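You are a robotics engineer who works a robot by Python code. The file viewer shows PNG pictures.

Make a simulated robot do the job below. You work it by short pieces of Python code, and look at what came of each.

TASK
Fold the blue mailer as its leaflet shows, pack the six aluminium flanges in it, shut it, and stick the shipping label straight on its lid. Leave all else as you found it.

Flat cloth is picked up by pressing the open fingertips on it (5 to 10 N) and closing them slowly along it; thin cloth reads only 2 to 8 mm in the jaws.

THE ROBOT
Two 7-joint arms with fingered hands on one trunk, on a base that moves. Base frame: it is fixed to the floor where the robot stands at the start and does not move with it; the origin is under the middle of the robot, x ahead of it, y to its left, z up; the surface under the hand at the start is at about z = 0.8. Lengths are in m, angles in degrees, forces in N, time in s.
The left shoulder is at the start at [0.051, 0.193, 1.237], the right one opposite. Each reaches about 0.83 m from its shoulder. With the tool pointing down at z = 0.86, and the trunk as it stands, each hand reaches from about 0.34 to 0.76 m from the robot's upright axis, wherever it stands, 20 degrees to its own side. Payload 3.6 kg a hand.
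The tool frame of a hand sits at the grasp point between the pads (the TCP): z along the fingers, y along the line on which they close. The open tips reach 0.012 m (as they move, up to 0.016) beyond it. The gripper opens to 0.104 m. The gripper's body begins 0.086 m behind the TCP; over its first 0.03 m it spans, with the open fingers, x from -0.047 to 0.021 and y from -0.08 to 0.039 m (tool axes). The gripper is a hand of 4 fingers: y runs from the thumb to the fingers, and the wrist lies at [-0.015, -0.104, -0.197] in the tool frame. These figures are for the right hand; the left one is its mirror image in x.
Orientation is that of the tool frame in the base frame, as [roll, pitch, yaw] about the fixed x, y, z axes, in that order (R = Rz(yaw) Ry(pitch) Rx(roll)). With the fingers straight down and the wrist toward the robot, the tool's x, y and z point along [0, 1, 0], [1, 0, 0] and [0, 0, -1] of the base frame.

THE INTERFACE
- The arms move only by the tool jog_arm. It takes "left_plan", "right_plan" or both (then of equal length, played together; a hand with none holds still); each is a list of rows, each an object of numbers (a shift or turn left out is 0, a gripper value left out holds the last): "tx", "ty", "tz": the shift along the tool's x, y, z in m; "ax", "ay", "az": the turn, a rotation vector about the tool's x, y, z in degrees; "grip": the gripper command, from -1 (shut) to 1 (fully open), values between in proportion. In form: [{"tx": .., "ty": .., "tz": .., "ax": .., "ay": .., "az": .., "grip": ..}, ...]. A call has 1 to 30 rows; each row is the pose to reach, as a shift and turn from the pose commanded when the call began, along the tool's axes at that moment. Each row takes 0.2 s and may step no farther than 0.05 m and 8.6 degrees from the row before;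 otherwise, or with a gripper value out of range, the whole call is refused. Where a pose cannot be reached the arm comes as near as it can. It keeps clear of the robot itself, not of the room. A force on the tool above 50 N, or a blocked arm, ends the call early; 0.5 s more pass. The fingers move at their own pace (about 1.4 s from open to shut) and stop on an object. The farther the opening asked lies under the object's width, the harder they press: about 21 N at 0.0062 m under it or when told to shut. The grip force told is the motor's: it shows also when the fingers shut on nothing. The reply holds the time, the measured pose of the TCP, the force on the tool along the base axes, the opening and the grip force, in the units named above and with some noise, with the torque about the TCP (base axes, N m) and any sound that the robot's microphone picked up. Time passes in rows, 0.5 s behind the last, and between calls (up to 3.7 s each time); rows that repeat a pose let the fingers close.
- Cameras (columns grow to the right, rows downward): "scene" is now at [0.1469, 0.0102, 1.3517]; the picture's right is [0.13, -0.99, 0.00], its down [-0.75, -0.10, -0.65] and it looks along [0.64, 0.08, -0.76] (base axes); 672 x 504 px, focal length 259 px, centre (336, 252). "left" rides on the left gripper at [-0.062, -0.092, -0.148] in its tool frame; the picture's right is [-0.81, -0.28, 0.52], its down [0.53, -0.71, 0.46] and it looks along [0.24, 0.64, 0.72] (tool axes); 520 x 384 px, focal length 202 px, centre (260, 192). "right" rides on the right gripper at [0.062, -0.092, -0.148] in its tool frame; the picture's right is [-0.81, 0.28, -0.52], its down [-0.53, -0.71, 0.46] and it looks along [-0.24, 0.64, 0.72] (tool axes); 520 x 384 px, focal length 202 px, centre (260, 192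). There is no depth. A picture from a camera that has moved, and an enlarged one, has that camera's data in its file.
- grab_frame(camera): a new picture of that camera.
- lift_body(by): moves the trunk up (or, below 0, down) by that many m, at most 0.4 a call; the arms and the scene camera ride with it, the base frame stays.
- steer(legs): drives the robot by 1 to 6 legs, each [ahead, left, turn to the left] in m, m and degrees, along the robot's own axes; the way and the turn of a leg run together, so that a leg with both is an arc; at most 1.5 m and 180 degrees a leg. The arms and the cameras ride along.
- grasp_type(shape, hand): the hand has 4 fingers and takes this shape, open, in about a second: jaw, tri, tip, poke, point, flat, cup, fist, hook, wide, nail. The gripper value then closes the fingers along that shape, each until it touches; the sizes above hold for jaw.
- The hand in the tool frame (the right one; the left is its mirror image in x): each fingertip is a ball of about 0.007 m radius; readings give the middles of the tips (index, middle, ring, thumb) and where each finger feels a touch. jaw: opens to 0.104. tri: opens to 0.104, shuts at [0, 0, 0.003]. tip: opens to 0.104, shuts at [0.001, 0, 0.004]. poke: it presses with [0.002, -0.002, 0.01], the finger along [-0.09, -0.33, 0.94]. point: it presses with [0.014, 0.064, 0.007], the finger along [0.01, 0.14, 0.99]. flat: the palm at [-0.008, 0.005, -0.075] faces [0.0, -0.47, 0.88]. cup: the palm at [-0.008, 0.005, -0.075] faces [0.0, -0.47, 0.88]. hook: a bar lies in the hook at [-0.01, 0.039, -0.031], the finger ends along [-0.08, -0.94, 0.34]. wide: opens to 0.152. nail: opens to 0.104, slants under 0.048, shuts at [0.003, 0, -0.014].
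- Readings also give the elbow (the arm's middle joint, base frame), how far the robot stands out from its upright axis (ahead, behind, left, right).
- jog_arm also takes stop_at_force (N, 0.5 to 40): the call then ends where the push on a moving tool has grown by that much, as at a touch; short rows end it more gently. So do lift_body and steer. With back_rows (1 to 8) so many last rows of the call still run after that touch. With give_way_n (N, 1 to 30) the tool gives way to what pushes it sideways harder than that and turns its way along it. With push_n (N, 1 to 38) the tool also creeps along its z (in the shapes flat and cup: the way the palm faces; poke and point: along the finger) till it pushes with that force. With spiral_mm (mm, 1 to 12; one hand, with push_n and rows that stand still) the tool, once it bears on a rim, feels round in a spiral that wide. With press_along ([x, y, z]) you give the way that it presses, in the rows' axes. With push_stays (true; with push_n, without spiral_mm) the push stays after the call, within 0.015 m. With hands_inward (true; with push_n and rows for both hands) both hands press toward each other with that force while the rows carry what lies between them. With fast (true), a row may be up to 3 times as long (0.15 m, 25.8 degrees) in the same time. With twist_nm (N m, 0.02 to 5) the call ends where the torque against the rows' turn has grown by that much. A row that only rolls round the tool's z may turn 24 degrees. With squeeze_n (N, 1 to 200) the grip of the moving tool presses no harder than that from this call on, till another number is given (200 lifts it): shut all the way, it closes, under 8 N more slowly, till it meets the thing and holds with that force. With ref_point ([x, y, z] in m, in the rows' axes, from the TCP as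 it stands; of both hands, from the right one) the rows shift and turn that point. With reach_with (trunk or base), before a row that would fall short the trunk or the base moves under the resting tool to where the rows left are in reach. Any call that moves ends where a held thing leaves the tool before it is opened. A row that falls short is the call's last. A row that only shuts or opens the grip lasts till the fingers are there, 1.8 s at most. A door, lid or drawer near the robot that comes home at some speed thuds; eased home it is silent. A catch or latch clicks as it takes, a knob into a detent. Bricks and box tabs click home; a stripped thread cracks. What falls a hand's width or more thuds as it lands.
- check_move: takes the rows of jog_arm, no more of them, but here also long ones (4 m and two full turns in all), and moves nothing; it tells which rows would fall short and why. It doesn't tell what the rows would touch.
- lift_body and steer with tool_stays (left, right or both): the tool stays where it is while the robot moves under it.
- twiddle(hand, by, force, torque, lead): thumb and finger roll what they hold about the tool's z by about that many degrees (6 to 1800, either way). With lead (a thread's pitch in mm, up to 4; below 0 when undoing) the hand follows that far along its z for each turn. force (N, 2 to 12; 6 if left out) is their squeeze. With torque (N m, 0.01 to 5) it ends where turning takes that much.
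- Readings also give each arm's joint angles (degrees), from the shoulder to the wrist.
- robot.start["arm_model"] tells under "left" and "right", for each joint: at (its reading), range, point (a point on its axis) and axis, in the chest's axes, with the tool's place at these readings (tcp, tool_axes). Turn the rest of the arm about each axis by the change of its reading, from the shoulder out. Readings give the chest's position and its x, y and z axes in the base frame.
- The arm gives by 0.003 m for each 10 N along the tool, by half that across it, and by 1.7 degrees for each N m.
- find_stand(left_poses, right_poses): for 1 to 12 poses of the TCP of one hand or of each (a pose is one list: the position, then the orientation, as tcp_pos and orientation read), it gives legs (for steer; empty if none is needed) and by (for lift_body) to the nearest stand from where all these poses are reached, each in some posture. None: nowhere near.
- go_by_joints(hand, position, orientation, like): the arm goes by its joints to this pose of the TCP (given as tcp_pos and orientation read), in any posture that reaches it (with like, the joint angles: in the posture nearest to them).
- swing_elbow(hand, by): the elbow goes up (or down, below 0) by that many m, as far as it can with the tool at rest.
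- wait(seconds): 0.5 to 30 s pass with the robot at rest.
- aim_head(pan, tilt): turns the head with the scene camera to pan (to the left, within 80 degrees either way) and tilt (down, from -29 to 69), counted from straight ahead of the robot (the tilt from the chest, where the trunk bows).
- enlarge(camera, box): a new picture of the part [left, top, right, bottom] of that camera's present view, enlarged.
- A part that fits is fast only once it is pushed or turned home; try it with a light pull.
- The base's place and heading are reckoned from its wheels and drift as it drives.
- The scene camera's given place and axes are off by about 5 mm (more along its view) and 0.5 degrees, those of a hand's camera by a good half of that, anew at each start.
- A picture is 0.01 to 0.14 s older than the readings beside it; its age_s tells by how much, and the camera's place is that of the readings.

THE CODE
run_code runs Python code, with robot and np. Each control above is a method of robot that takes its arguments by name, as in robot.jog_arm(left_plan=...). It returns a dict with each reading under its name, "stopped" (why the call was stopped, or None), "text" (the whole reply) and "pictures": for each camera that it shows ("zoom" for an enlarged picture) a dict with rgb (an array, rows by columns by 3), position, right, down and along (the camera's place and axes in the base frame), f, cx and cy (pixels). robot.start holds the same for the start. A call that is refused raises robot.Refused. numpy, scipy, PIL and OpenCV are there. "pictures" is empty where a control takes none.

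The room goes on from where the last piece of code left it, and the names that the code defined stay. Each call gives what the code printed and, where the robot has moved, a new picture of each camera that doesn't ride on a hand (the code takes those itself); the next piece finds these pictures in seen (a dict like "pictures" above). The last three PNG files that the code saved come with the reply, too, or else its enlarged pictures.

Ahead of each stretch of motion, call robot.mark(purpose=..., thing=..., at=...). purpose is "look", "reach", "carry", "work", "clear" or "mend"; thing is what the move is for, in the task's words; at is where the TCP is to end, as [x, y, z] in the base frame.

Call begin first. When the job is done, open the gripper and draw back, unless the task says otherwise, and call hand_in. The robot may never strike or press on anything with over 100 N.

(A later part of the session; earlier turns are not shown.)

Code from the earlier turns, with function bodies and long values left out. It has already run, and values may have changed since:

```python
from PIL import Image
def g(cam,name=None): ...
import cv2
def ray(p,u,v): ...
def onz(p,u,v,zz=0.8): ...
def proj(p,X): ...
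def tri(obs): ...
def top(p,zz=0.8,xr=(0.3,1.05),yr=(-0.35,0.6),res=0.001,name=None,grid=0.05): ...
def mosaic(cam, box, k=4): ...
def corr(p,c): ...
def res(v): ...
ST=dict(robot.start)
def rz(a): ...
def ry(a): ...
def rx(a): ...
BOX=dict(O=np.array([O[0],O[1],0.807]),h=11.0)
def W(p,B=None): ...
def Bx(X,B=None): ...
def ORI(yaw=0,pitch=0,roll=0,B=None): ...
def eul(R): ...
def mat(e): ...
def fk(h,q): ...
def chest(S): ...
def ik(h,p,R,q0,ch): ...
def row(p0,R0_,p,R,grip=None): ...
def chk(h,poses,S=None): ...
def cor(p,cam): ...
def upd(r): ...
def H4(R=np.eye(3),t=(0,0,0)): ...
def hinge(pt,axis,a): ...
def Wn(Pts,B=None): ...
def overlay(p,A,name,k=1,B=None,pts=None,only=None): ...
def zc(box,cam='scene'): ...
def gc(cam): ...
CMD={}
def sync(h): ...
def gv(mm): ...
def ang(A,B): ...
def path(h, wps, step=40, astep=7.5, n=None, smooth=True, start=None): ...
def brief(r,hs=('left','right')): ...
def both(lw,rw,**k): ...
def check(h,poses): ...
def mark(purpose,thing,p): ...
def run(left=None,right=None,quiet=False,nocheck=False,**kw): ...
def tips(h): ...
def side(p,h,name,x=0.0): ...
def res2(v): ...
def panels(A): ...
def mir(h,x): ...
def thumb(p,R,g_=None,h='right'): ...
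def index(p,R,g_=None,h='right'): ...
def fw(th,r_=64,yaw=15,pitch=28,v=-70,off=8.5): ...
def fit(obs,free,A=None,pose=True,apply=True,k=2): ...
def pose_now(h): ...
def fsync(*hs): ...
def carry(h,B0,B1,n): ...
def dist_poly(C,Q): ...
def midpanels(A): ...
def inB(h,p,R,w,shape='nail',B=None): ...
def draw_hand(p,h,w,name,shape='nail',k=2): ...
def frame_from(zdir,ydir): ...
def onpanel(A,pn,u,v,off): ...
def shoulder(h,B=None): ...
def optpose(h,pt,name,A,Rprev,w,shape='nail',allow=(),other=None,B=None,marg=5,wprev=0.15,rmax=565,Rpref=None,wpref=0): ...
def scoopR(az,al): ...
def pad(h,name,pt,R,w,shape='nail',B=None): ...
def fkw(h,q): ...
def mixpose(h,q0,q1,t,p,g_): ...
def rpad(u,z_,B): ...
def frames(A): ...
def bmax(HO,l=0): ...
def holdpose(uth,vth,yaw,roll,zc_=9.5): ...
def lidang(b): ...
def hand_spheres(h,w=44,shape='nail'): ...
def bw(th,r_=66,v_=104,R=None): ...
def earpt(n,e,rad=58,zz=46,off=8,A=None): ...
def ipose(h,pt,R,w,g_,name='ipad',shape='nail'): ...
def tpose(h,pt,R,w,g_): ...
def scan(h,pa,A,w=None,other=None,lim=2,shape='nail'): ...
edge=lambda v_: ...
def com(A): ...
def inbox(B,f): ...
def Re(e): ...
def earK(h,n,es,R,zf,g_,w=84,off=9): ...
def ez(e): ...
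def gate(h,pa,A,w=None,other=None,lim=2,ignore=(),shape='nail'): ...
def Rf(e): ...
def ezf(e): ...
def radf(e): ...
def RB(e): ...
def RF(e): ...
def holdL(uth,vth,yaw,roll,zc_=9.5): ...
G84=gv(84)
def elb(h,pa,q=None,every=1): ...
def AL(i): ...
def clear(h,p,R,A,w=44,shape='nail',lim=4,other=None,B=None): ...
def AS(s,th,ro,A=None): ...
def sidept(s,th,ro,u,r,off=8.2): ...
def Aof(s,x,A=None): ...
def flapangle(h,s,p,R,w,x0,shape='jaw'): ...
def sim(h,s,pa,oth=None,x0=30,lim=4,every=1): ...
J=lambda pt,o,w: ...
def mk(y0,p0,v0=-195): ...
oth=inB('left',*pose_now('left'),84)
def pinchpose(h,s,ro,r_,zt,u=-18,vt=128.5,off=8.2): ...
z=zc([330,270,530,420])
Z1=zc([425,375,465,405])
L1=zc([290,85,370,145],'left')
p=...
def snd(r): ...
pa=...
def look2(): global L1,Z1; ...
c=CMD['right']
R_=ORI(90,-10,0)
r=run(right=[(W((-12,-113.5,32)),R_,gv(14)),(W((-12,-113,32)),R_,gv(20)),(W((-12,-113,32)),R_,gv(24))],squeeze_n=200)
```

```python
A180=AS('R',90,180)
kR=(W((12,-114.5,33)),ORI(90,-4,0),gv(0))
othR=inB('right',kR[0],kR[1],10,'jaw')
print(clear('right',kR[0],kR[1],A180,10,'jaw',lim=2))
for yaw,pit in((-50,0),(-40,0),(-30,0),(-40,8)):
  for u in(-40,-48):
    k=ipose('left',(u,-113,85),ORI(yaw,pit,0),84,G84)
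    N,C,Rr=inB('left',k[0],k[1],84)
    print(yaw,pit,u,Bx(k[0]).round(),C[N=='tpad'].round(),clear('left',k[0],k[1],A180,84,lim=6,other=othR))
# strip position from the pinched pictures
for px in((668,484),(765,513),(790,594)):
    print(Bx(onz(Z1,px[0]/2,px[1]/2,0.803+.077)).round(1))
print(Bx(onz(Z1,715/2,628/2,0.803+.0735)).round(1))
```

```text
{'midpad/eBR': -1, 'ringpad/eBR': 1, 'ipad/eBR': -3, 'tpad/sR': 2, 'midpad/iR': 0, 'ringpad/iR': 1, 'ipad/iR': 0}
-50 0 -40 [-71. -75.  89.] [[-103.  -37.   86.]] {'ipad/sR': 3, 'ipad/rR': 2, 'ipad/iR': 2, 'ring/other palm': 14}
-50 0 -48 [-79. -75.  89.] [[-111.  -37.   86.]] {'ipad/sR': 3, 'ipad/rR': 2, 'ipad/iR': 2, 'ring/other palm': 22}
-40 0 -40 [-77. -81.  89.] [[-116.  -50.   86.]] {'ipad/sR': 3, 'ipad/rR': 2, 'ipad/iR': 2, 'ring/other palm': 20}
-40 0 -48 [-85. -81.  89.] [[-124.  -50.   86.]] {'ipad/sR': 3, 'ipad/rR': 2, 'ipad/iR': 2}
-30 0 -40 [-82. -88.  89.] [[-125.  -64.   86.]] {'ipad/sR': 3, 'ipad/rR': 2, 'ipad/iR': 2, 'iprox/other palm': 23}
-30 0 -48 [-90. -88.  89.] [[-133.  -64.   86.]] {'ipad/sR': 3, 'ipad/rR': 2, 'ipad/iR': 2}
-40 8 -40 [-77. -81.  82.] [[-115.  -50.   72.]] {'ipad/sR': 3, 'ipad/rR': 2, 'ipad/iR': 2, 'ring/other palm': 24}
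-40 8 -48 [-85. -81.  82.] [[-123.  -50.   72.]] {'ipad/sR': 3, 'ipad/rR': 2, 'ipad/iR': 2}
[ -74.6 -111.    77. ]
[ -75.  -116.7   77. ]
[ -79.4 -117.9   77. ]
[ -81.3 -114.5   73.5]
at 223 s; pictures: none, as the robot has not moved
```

```python
mark('mend','blue mailer right inner wall tabs',kR[0])
r=run(right=[(W((0,-113.5,33)),ORI(90,-7,0),gv(24)),(W((11,-114,33)),ORI(90,-4,0),gv(20)),(kR[0],kR[1],gv(0))]+[kR]*3,squeeze_n=6);snd(r)
print(Bx(tips('right')).round(1))
a,b_=pose_now('left');CMD['left']=[a-[0,0,.009],b_]
RL=ORI(-45,0,0)
kL=ipose('left',(-42,-113,94),RL,84,G84)
pl=path('left',[(a+[0,0,.012],b_,G84),(W((0,32,62)),ORI(-48,0,2),G84),(W((-22,-5,98)),RL,G84),(W((-60,-60,103)),RL,G84),kL],step=26)
othR=inB('right',*pose_now('right'),10,'jaw')
gate('left',pl[1:],A180,84,other=othR,lim=3)
mark('mend','blue mailer right roll strip',kL[0])
r=run(left=pl);snd(r)
print(Bx(tips('left')).round(1))
z=zc([380,300,520,405]);overlay(z,A180,'z.png',k=2,pts=tips('left'),only=('f','sR','rR','iR','b'))
p=gc('right');overlay(p,A180,'r.png',k=2,pts=tips('left'),only=('f','sR','rR','iR','b'))
```

```text
> right joints allow a turn about the tool's z of: [90.0, -190.0]
  > stops so far: 1
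right B [  11.7 -116.2   32.5] F [-0.4  0.1  0. ] w 0.0193 gf 6.0 err [-0.3 -1.7 -0.5] 0.2 elb [-227. -329.  177.] {'mean force': [-0.78, 1.6, 0.12], 'touch': [[0.0064, 0.0105, 0.0043], [-0.0114, 0.0104, 0.0047], None, [0.0006, -0.0022, 0.0004]]}
SOUND: []
[[   5.5 -101.8   28.5]
 [  22.3 -100.7   28.8]
 [  39.8 -100.7   31.7]
 [  10.8 -125.3   31.5]]
Traceback (most recent call last):
  File "code110", line 9, in <module>
    gate('left',pl[1:],A180,84,other=othR,lim=3)
    ~~~~^^^^^^^^^^^^^^^^^^^^^^^^^^^^^^^^^^^^^^^^
  File "code71", line 7, in gate
    if bad: raise RuntimeError(str(bad))
            ^^^^^^^^^^^^^^^^^^^^^^^^^^^^
RuntimeError: [(4, {'idist/other iprox': 1}), (5, {'idist/other palm': -3}), (6, {'imid/other palm': 7})]
at 225 s; pictures: scene
```

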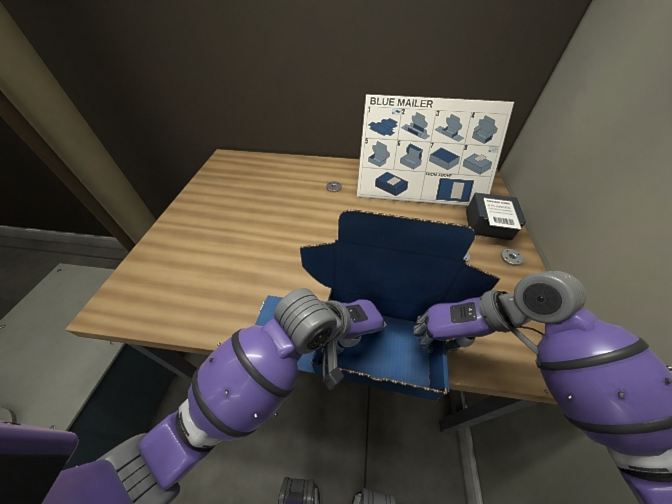

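```python
look2()
a,b_=pose_now('left');CMD['left']=[a-[0,0,.009],b_]
pl=path('left',[(a+[0,0,.012],b_,G84),(W((-4,36,62)),ORI(-48,0,2),G84),(W((-40,8,98)),RL,G84),(W((-76,-42,102)),RL,G84),kL],step=26)
gate('left',pl[1:],A180,84,other=othR,lim=3)
print(check('left',pl))
```

```text
every row is in reach
at 225 s; pictures: scene, z.png, l.png
```

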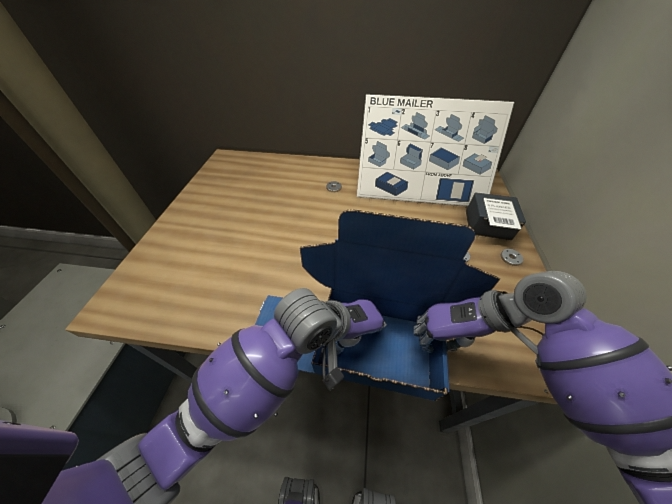

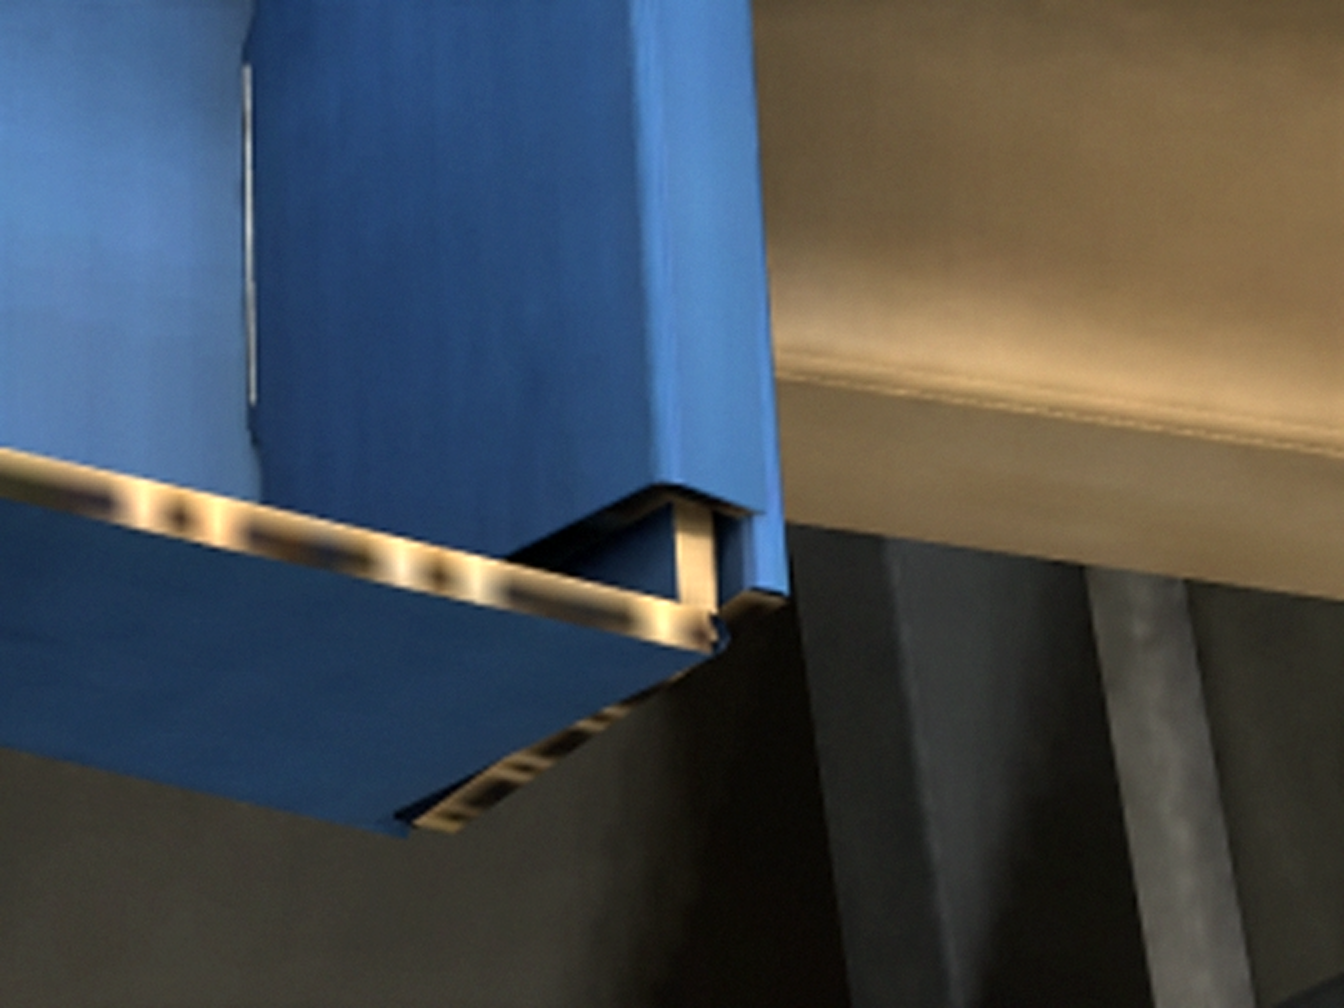

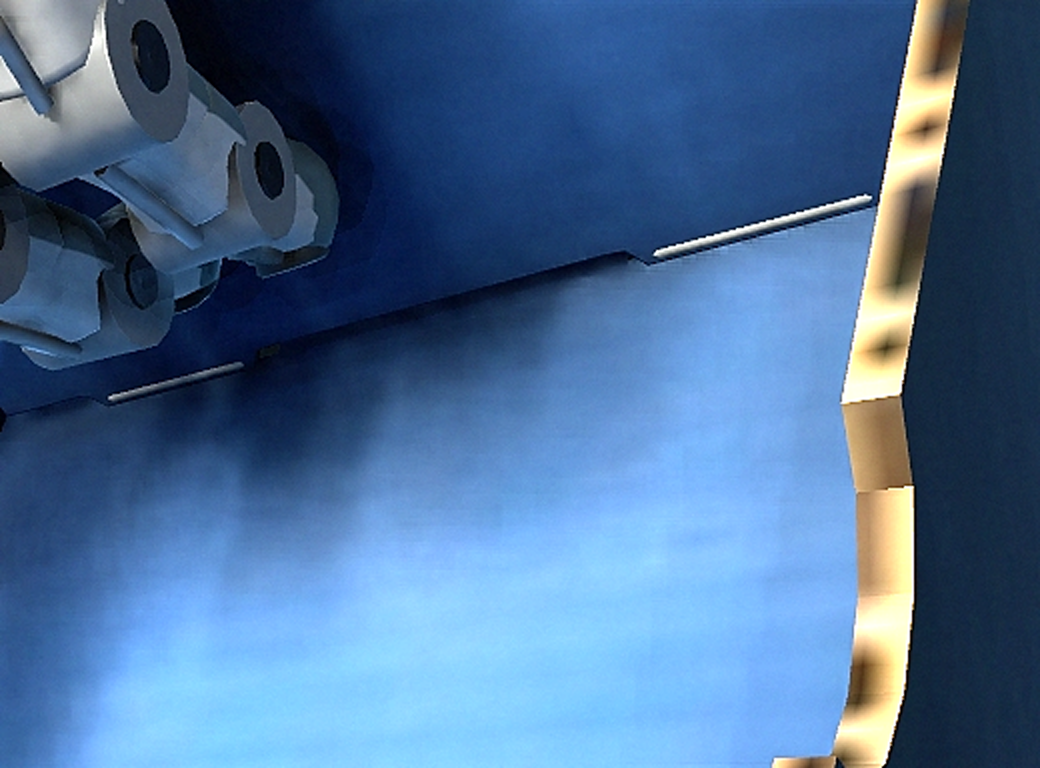

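```python
mark('mend','blue mailer right roll strip',kL[0])
r=run(left=pl,right=[kR],squeeze_n=13);snd(r)
print(Bx(tips('left')).round(1),Bx(tips('right')).round(1))
z=zc([380,300,520,405]);overlay(z,A180,'z.png',k=2,pts=tips('left'),only=('f','sR','rR','iR','b'))
p=gc('right');overlay(p,A180,'r.png',k=2,pts=tips('left'),only=('f','sR','rR','iR','b'))
p=gc('left');overlay(p,A180,'l.png',k=2,pts=tips('left'),only=('f','sR','rR','iR','b'))
```

```text
> left joints allow a turn about the tool's z of: [210.0, -40.0]
  > right joints allow a turn about the tool's z of: [70.0, -190.0]
  > stops so far: 1
left B [-77.6 -73.4  90.7] F [-0.3 -0.4  0.8] w 0.0832 gf 0.0 err [-1.8  4.4 -7.3] 0.4 elb [-239.  228.  131.] {}
right B [  10.6 -116.4   30.1] F [-0.9  0.1 -1.4] w 0.0142 gf 12.8 err [-1.4 -1.9 -2.9] 0.2 elb [-230. -330.  179.] {'touch': [[0.0066, 0.0076, 0.0026], [-0.0109, 0.0086, 0.003], [-0.0273, 0.0065, -0.0005], [0.0008, -0.001, 0.0012]]}
SOUND: []
[[ -43.2 -107.2   86.1]
 [ -73.9  -64.3  137.6]
 [ -63.9  -50.9  146.7]
 [-113.1  -38.4   88.2]] [[   4.7 -103.7   26.4]
 [  21.5 -104.1   26.7]
 [  37.1 -103.6   29.4]
 [   9.  -123.3   29.2]]
at 228 s; pictures: scene, z.png, r.png, l.png
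```

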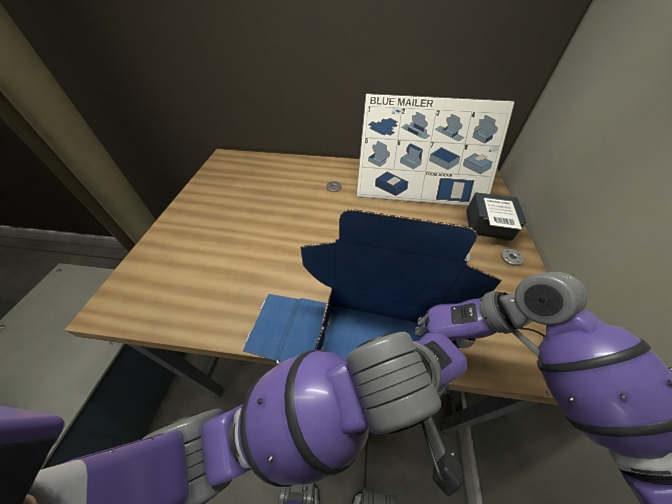

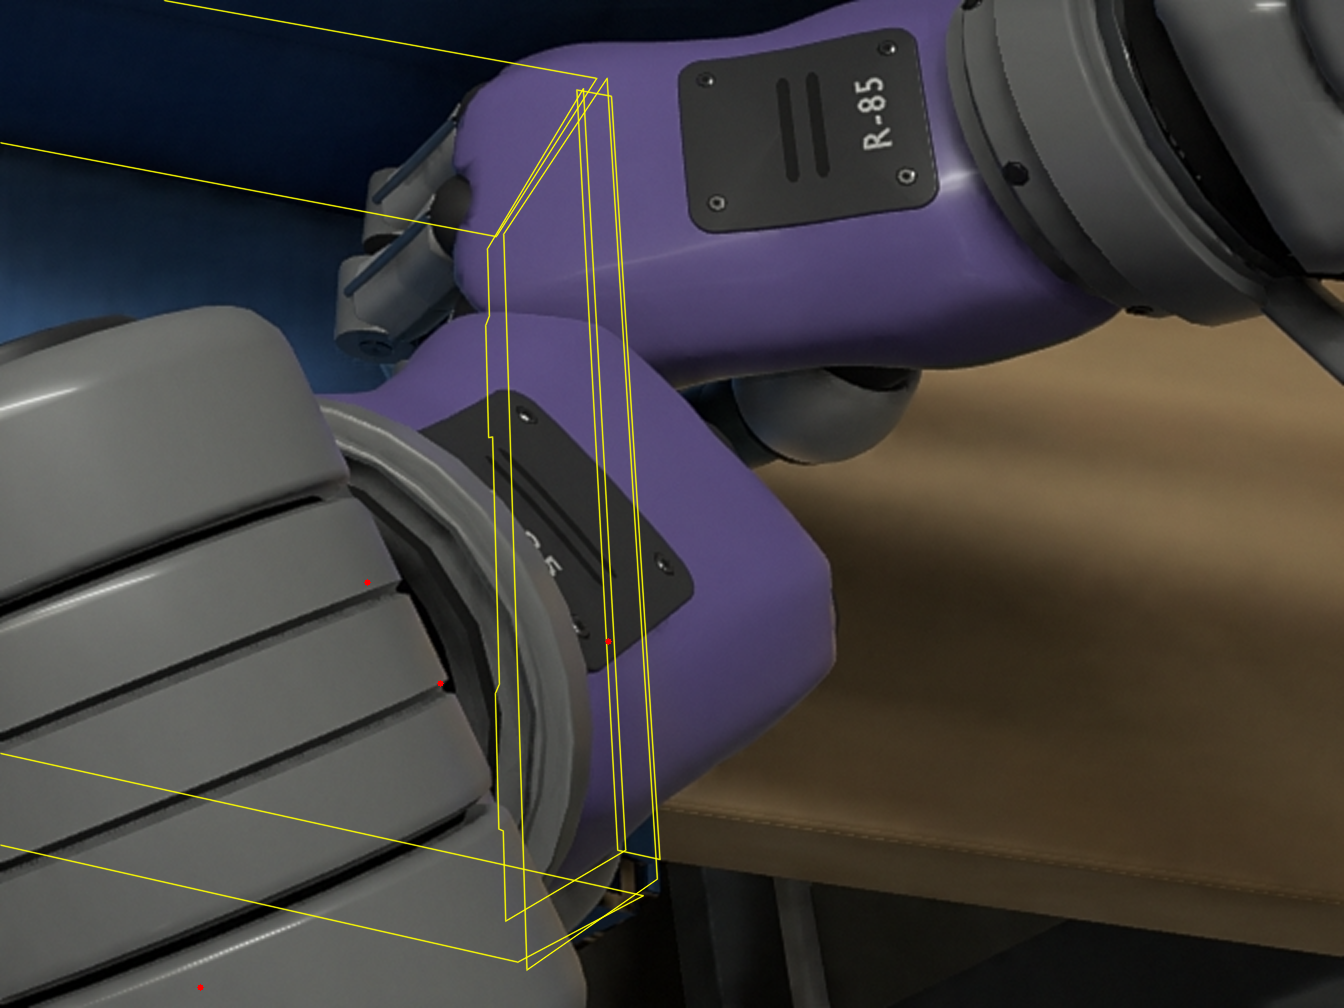

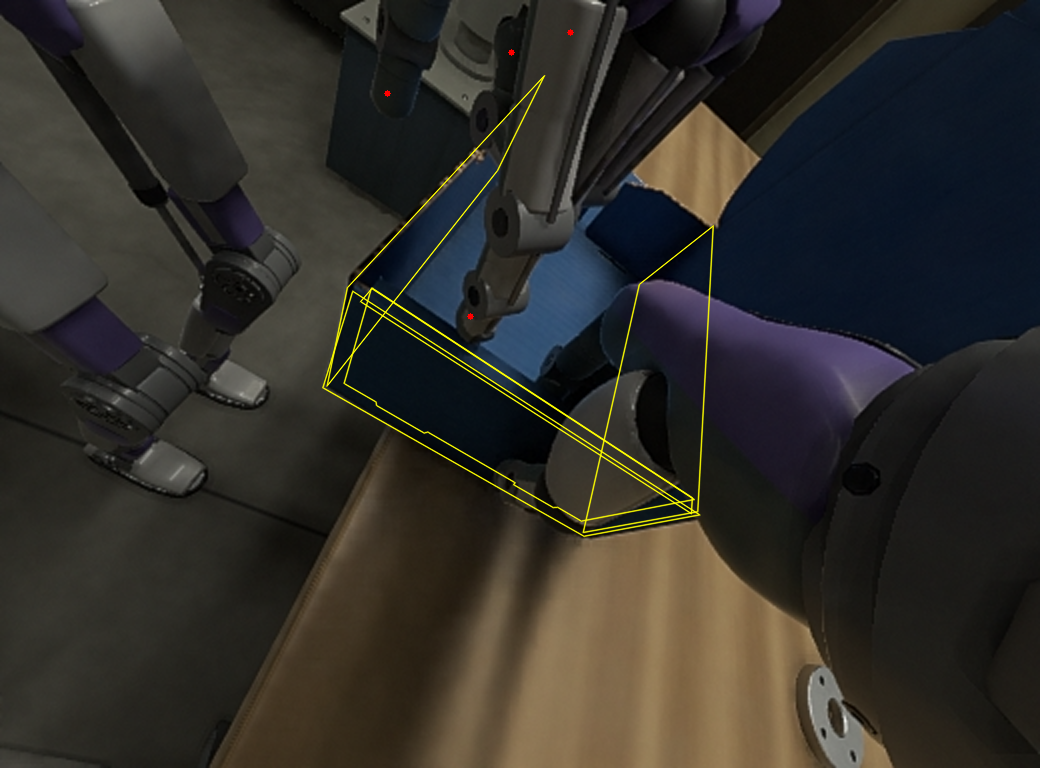

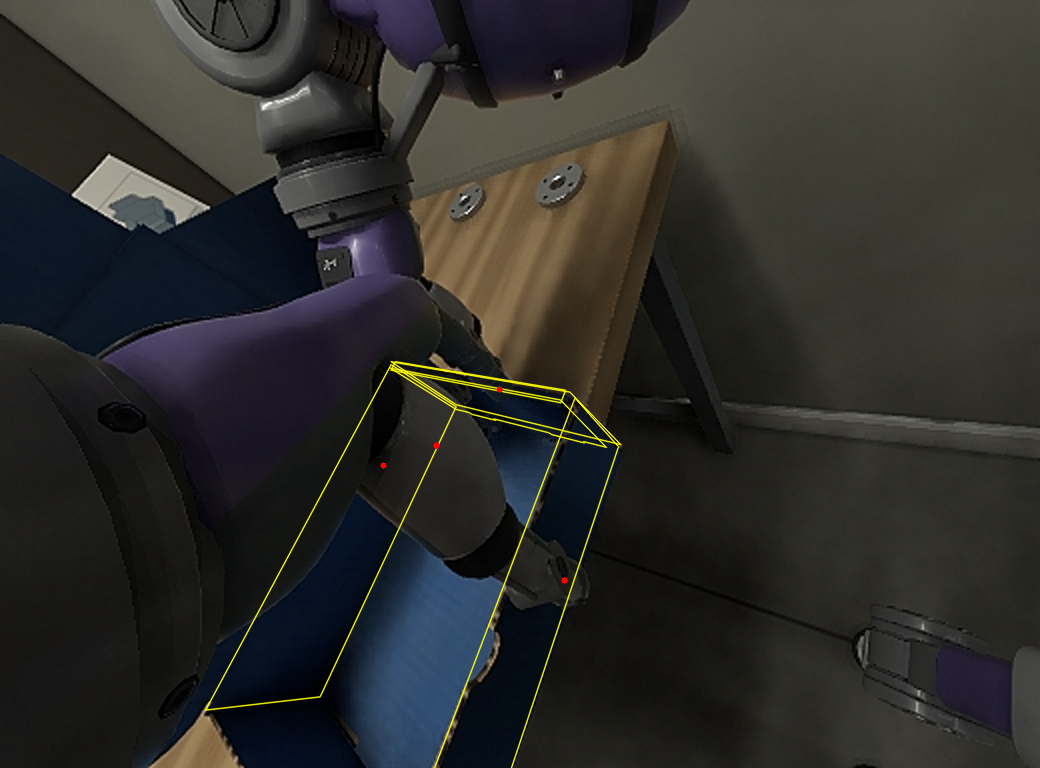

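```python
fsync('left')
c0,R_=CMD['left'];t0=Bx(tips('left')[0])
def sh(d): return c0+rz(BOX['h'])@np.array(d,float)/1000
mark('mend','blue mailer right roll strip',sh((0,-6,-3)))
r=run(left=[(sh((0,-2,3.5)),R_,G84),(sh((0,-113.3-t0[1],3)),R_,G84),(sh((0,-113.3-t0[1],-1)),R_,G84),(sh((0,-113.3-t0[1],-5)),R_,G84),(sh((0,-113.3-t0[1],-9)),R_,G84)],stop_at_force=16);snd(r)
print(Bx(tips('left')).round(1),Bx(tips('right')).round(1),ST['right_contact_force'])
def br(p,n,g_=2.2,k=2):
    im=np.clip(p['rgb'].astype(float)*g_,0,255).astype(np.uint8);Image.fromarray(cv2.resize(im,None,fx=k,fy=k,interpolation=cv2.INTER_CUBIC)).save(n)
br(zc([160,120,280,210],'right'),'r.png');br(zc([215,170,315,245],'left'),'l.png',3)
```

```text
> left joints allow a turn about the tool's z of: [160.0, -30.0]
  > stops so far: 1
left B [-77.1 -81.6  84. ] F [-0.4  1.2  4.5] w 0.0845 gf 0.1 err [-0.3 -1.4  2.3] 0.4 elb [-243.  229.  131.] {'touch': [[0.0021, 0.0477, 0.0091], None, None, None]}
SOUND: []
[[ -42.6 -115.4   79.7]
 [ -73.6  -72.4  130.9]
 [ -63.7  -58.9  140. ]
 [-112.5  -46.6   81.2]] [[   4.9 -103.8   26.3]
 [  21.7 -104.2   26.6]
 [  37.3 -103.7   29.3]
 [   9.2 -123.4   29.1]] [0.2, 0.1, 0.2]
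at 230 s; pictures: scene, r.png, l.png
```

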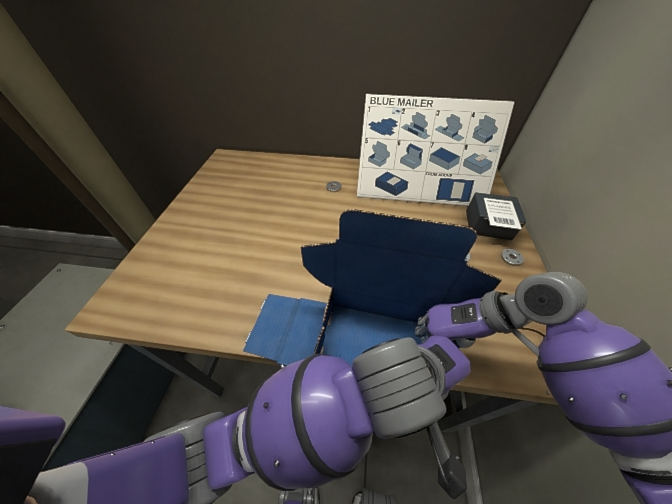

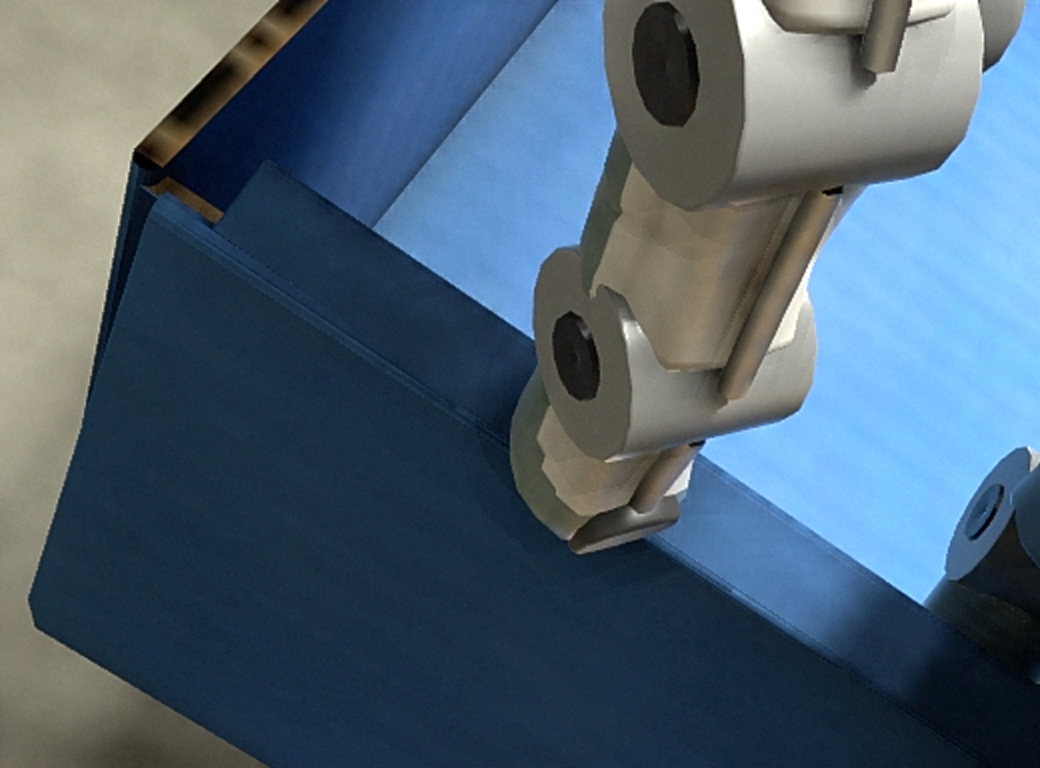

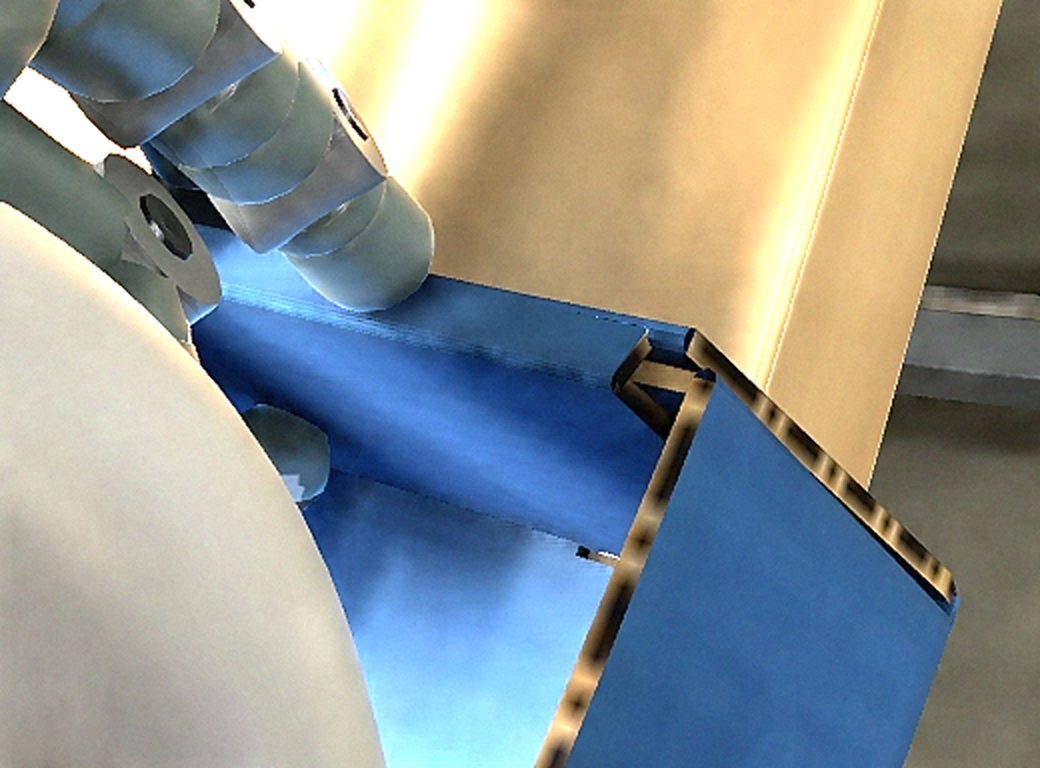

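```python
Rz_=zc([160,120,280,210],'right');Lz=zc([215,170,315,245],'left')
for nm,a,b_ in(('strip inner',(268,161),(613,383)),('strip outer',(215,228),(646,331)),('outer wall top',(158,197),(690,329)),('front wall top',(136,152),(716,381)),('base corner',(34,622),(955,595))):
    X,e=tri([(Rz_,a[0]/2,a[1]/2),(Lz,b_[0]/2,b_[1]/2)]);print(nm,Bx(X).round(1),np.round(np.array(e)*1000,1))
br(zc([255,195,295,225],'left'),'l.png',3)
print(Bx(np.array(ST['left_tcp_pos'])+mat(ST['left_orientation'])@np.array(ST['left_touch'][0])).round(1))
```

```text
strip inner [ -74.9 -109.6   77.7] [2.1 2.1]
strip outer [ -74.9 -115.9   75.7] [2. 2.]
outer wall top [ -79.4 -116.7   75.9] [2.2 2.2]
front wall top [ -83.1 -112.9   74. ] [2.1 2.1]
base corner [ -78.2 -116.7   -0.8] [1.8 1.8]
[ -41.8 -113.8   74.9]
at 230 s; pictures: l.png
```

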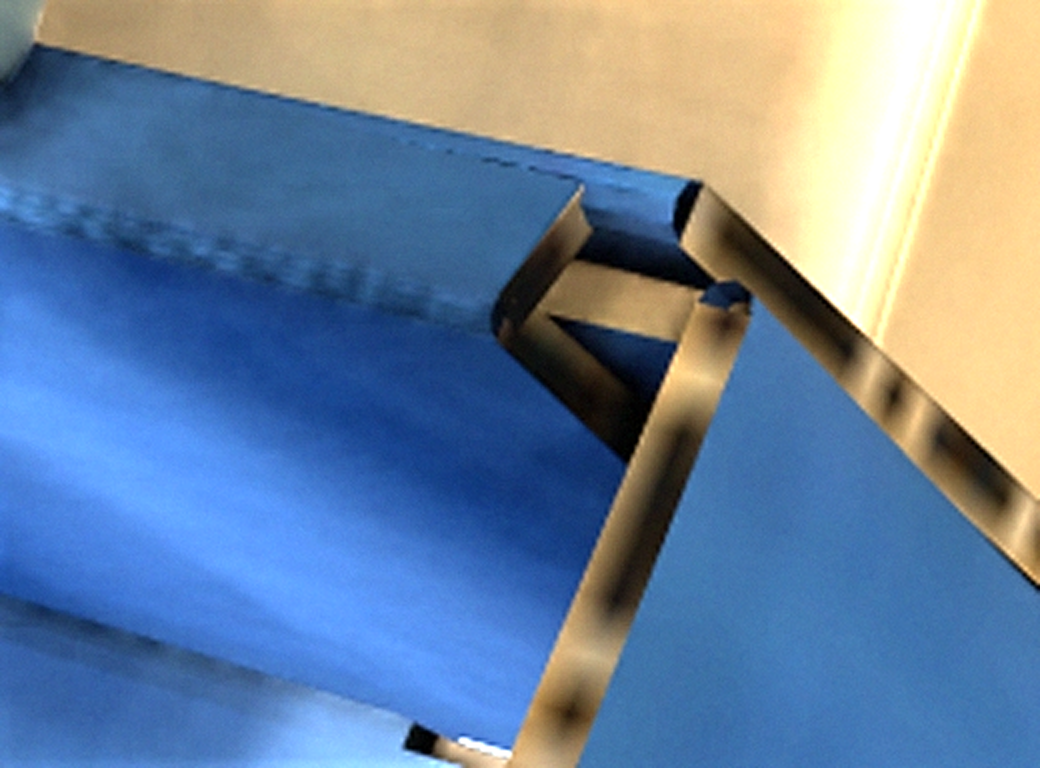

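```python
c0,R_=CMD['left']
r=run(left=[(sh((0,2,3)),R_,G84),(sh((0,4.5,4)),R_,G84),(sh((0,4.5,1)),R_,G84),(sh((0,4.5,-2)),R_,G84),(sh((0,4.5,-5)),R_,G84),(sh((0,4.5,-7)),R_,G84)],stop_at_force=18);snd(r)
print(Bx(tips('left')).round(1),Bx(tips('right')).round(1),ST['right_contact_force'])
br(zc([160,120,280,210],'right'),'r.png');br(zc([235,180,305,232],'left'),'l.png',3)
```

```text
> left joints allow a turn about the tool's z of: [160.0, -30.0]
  > stops so far: 1
left B [-77.8 -78.7  82.7] F [-2.7 -0.7 17.4] w 0.0845 gf 0.1 err [-1. -3.  8.] 2.0 elb [-249.  235.  129.] {'touch': [[0.0043, 0.0531, 0.0089], None, None, None]}
SOUND: []
[[ -42.8 -114.2   79.7]
 [ -75.1  -68.6  129.4]
 [ -65.2  -55.   138.5]
 [-113.   -43.5   78.6]] [[   4.4 -103.5   26.3]
 [  21.2 -103.9   26.6]
 [  36.8 -103.3   29.3]
 [   8.8 -123.    29.1]] [2.0, 0.2, -0.5]
at 231 s; pictures: scene, r.png, l.png
```

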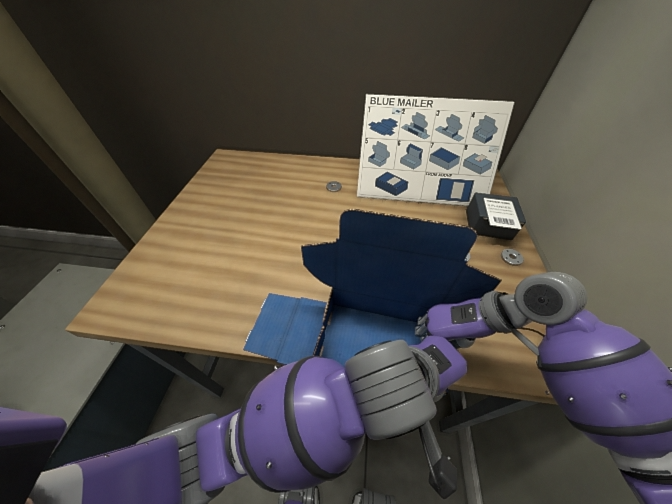

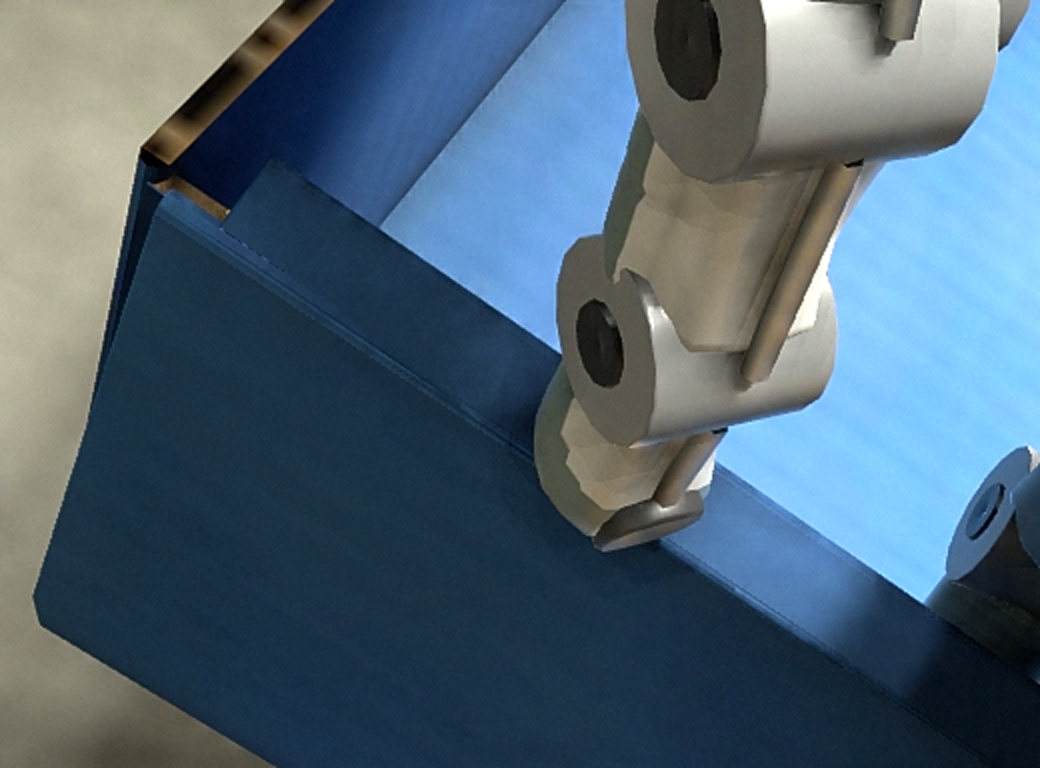

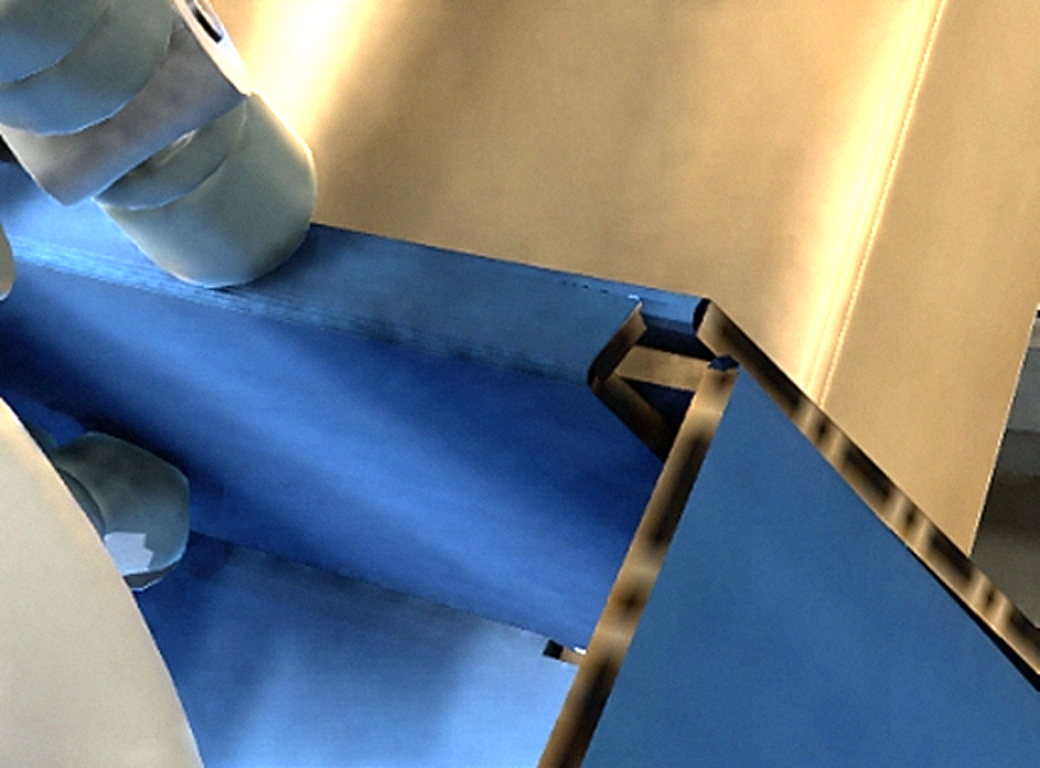

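```python
Za=zc([232,285,342,367]);br(Za,'z.png',1.5)
Zb=zc([236,320,276,350]);br(Zb,'z2.png',1.5)
Lb=zc([140,330,220,384],'left');br(Lb,'l.png',3)
```

```text
at 231 s; pictures: z.png, z2.png, l.png
```

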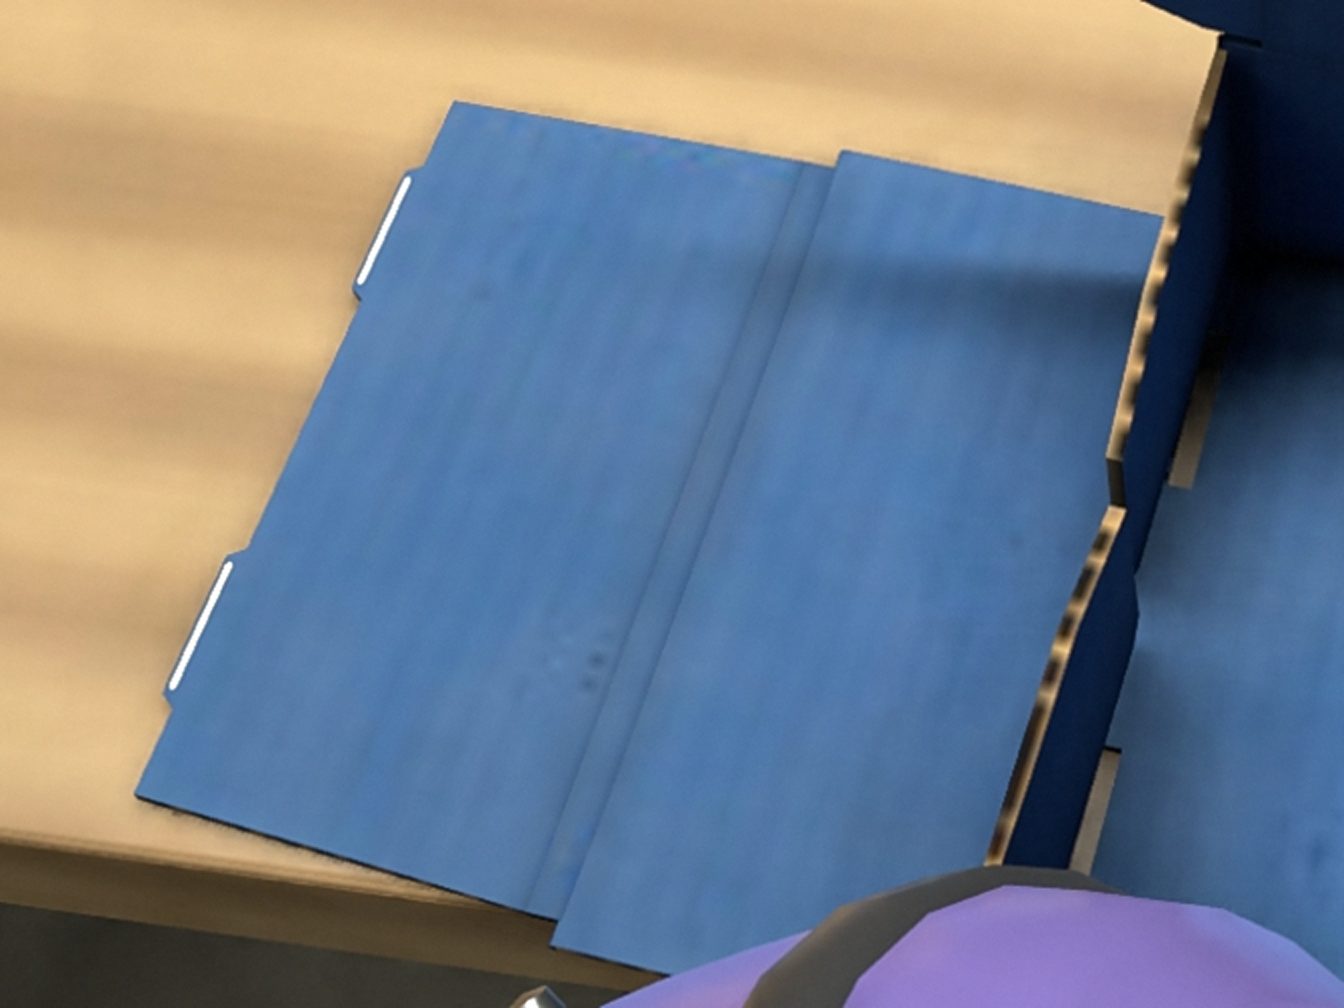

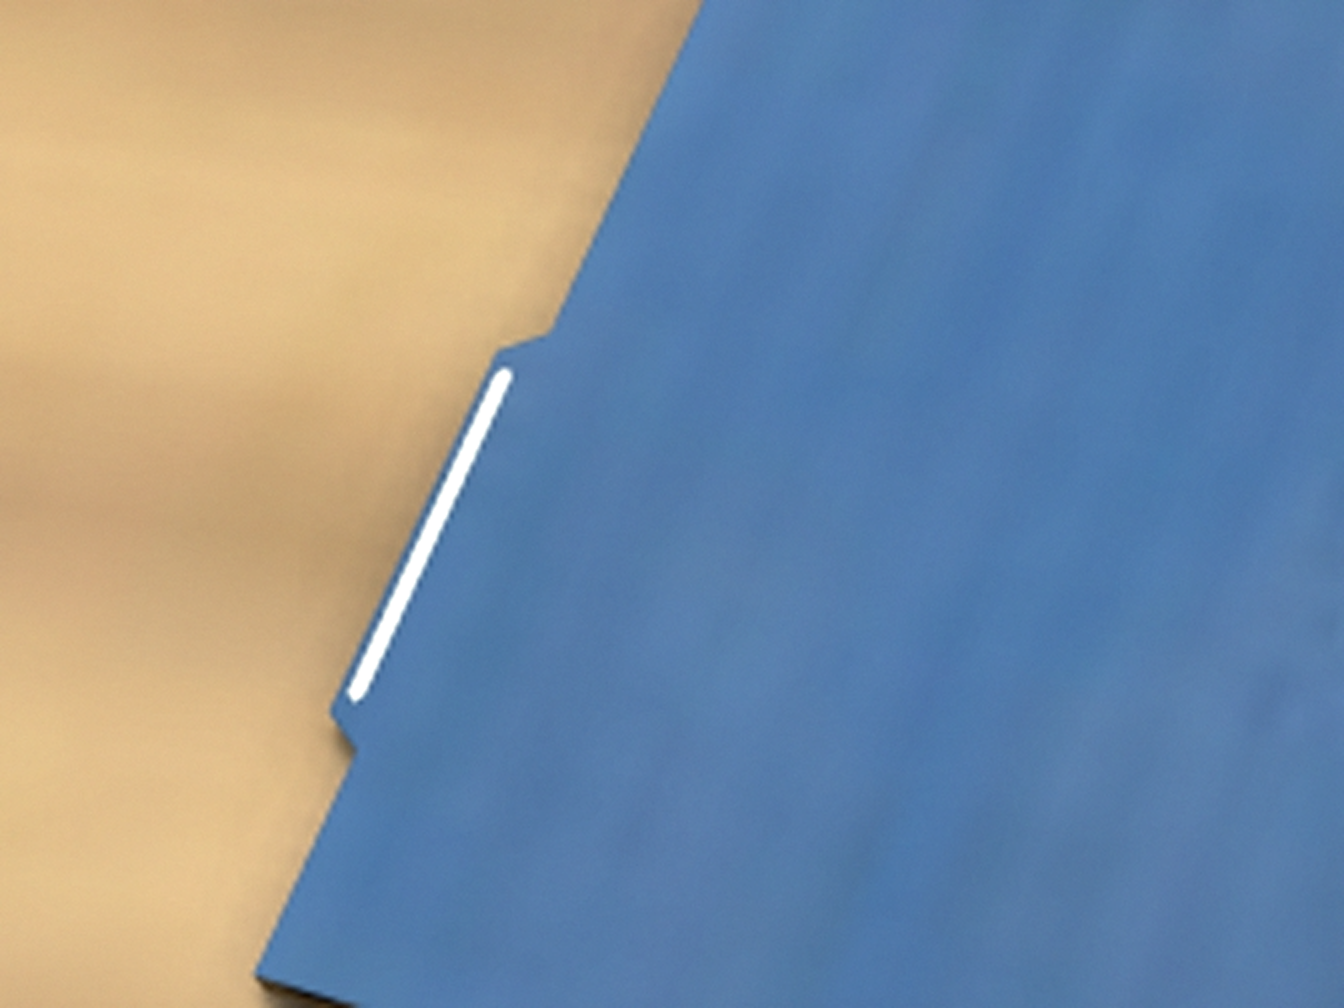

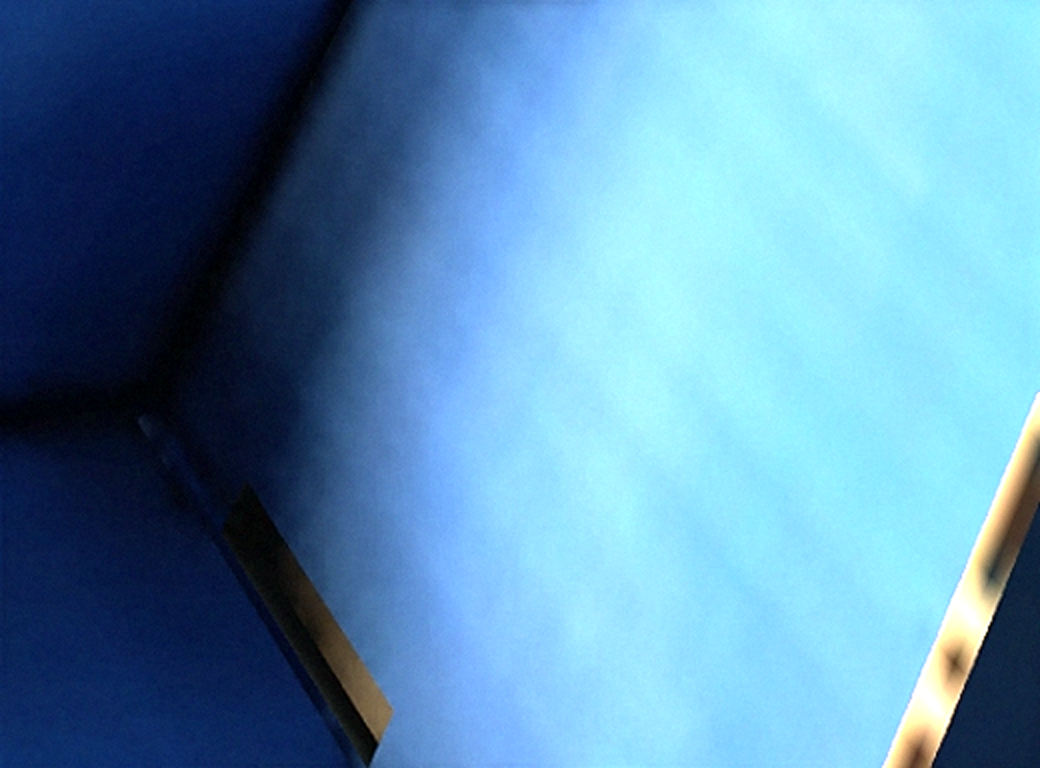

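```python
c0,R_=CMD['left']
r=run(left=[(sh((0,0,7)),R_,G84),(sh((2,1,13)),R_,G84),(sh((5,3.5,13)),R_,G84),(sh((5,3.5,9)),R_,G84),(sh((5,3.5,5)),R_,G84),(sh((5,3.5,1)),R_,G84),(sh((5,4,-3)),R_,G84)],stop_at_force=24);snd(r)
print(Bx(tips('left')).round(1),Bx(tips('right')).round(1),ST['right_contact_force'])
br(zc([160,120,280,210],'right'),'r.png');br(zc([235,180,305,232],'left'),'l.png',3)
```

```text
STOPPED: stopped in row 7 (left hand): the force on the tool changed by as much as was asked; the commanded pose now lies on the row's line, as far along as the tool got
  > left joints allow a turn about the tool's z of: [210.0, -30.0]
  > stops so far: 1
  > stopped in row 7 (left hand): the force on the tool changed by as much as was asked; the commanded pose now lies on the row's line, as far along as the tool got
left B [-72.3 -74.4  85.3] F [-0.5 -0.3  1. ] w 0.0874 gf 0.0 err [0. 0. 0.] 0.0 elb [-244.  239.  131.] {}
SOUND: []
[[ -36.7 -110.7   83. ]
 [ -69.9  -64.   132. ]
 [ -60.1  -50.3  141. ]
 [-107.8  -37.8   80.8]] [[   4.8 -103.8   26.3]
 [  21.6 -104.2   26.6]
 [  37.2 -103.4   30.3]
 [   9.1 -123.4   29.1]] [-0.1, -0.3, 0.7]
at 233 s; pictures: scene, r.png, l.png
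```

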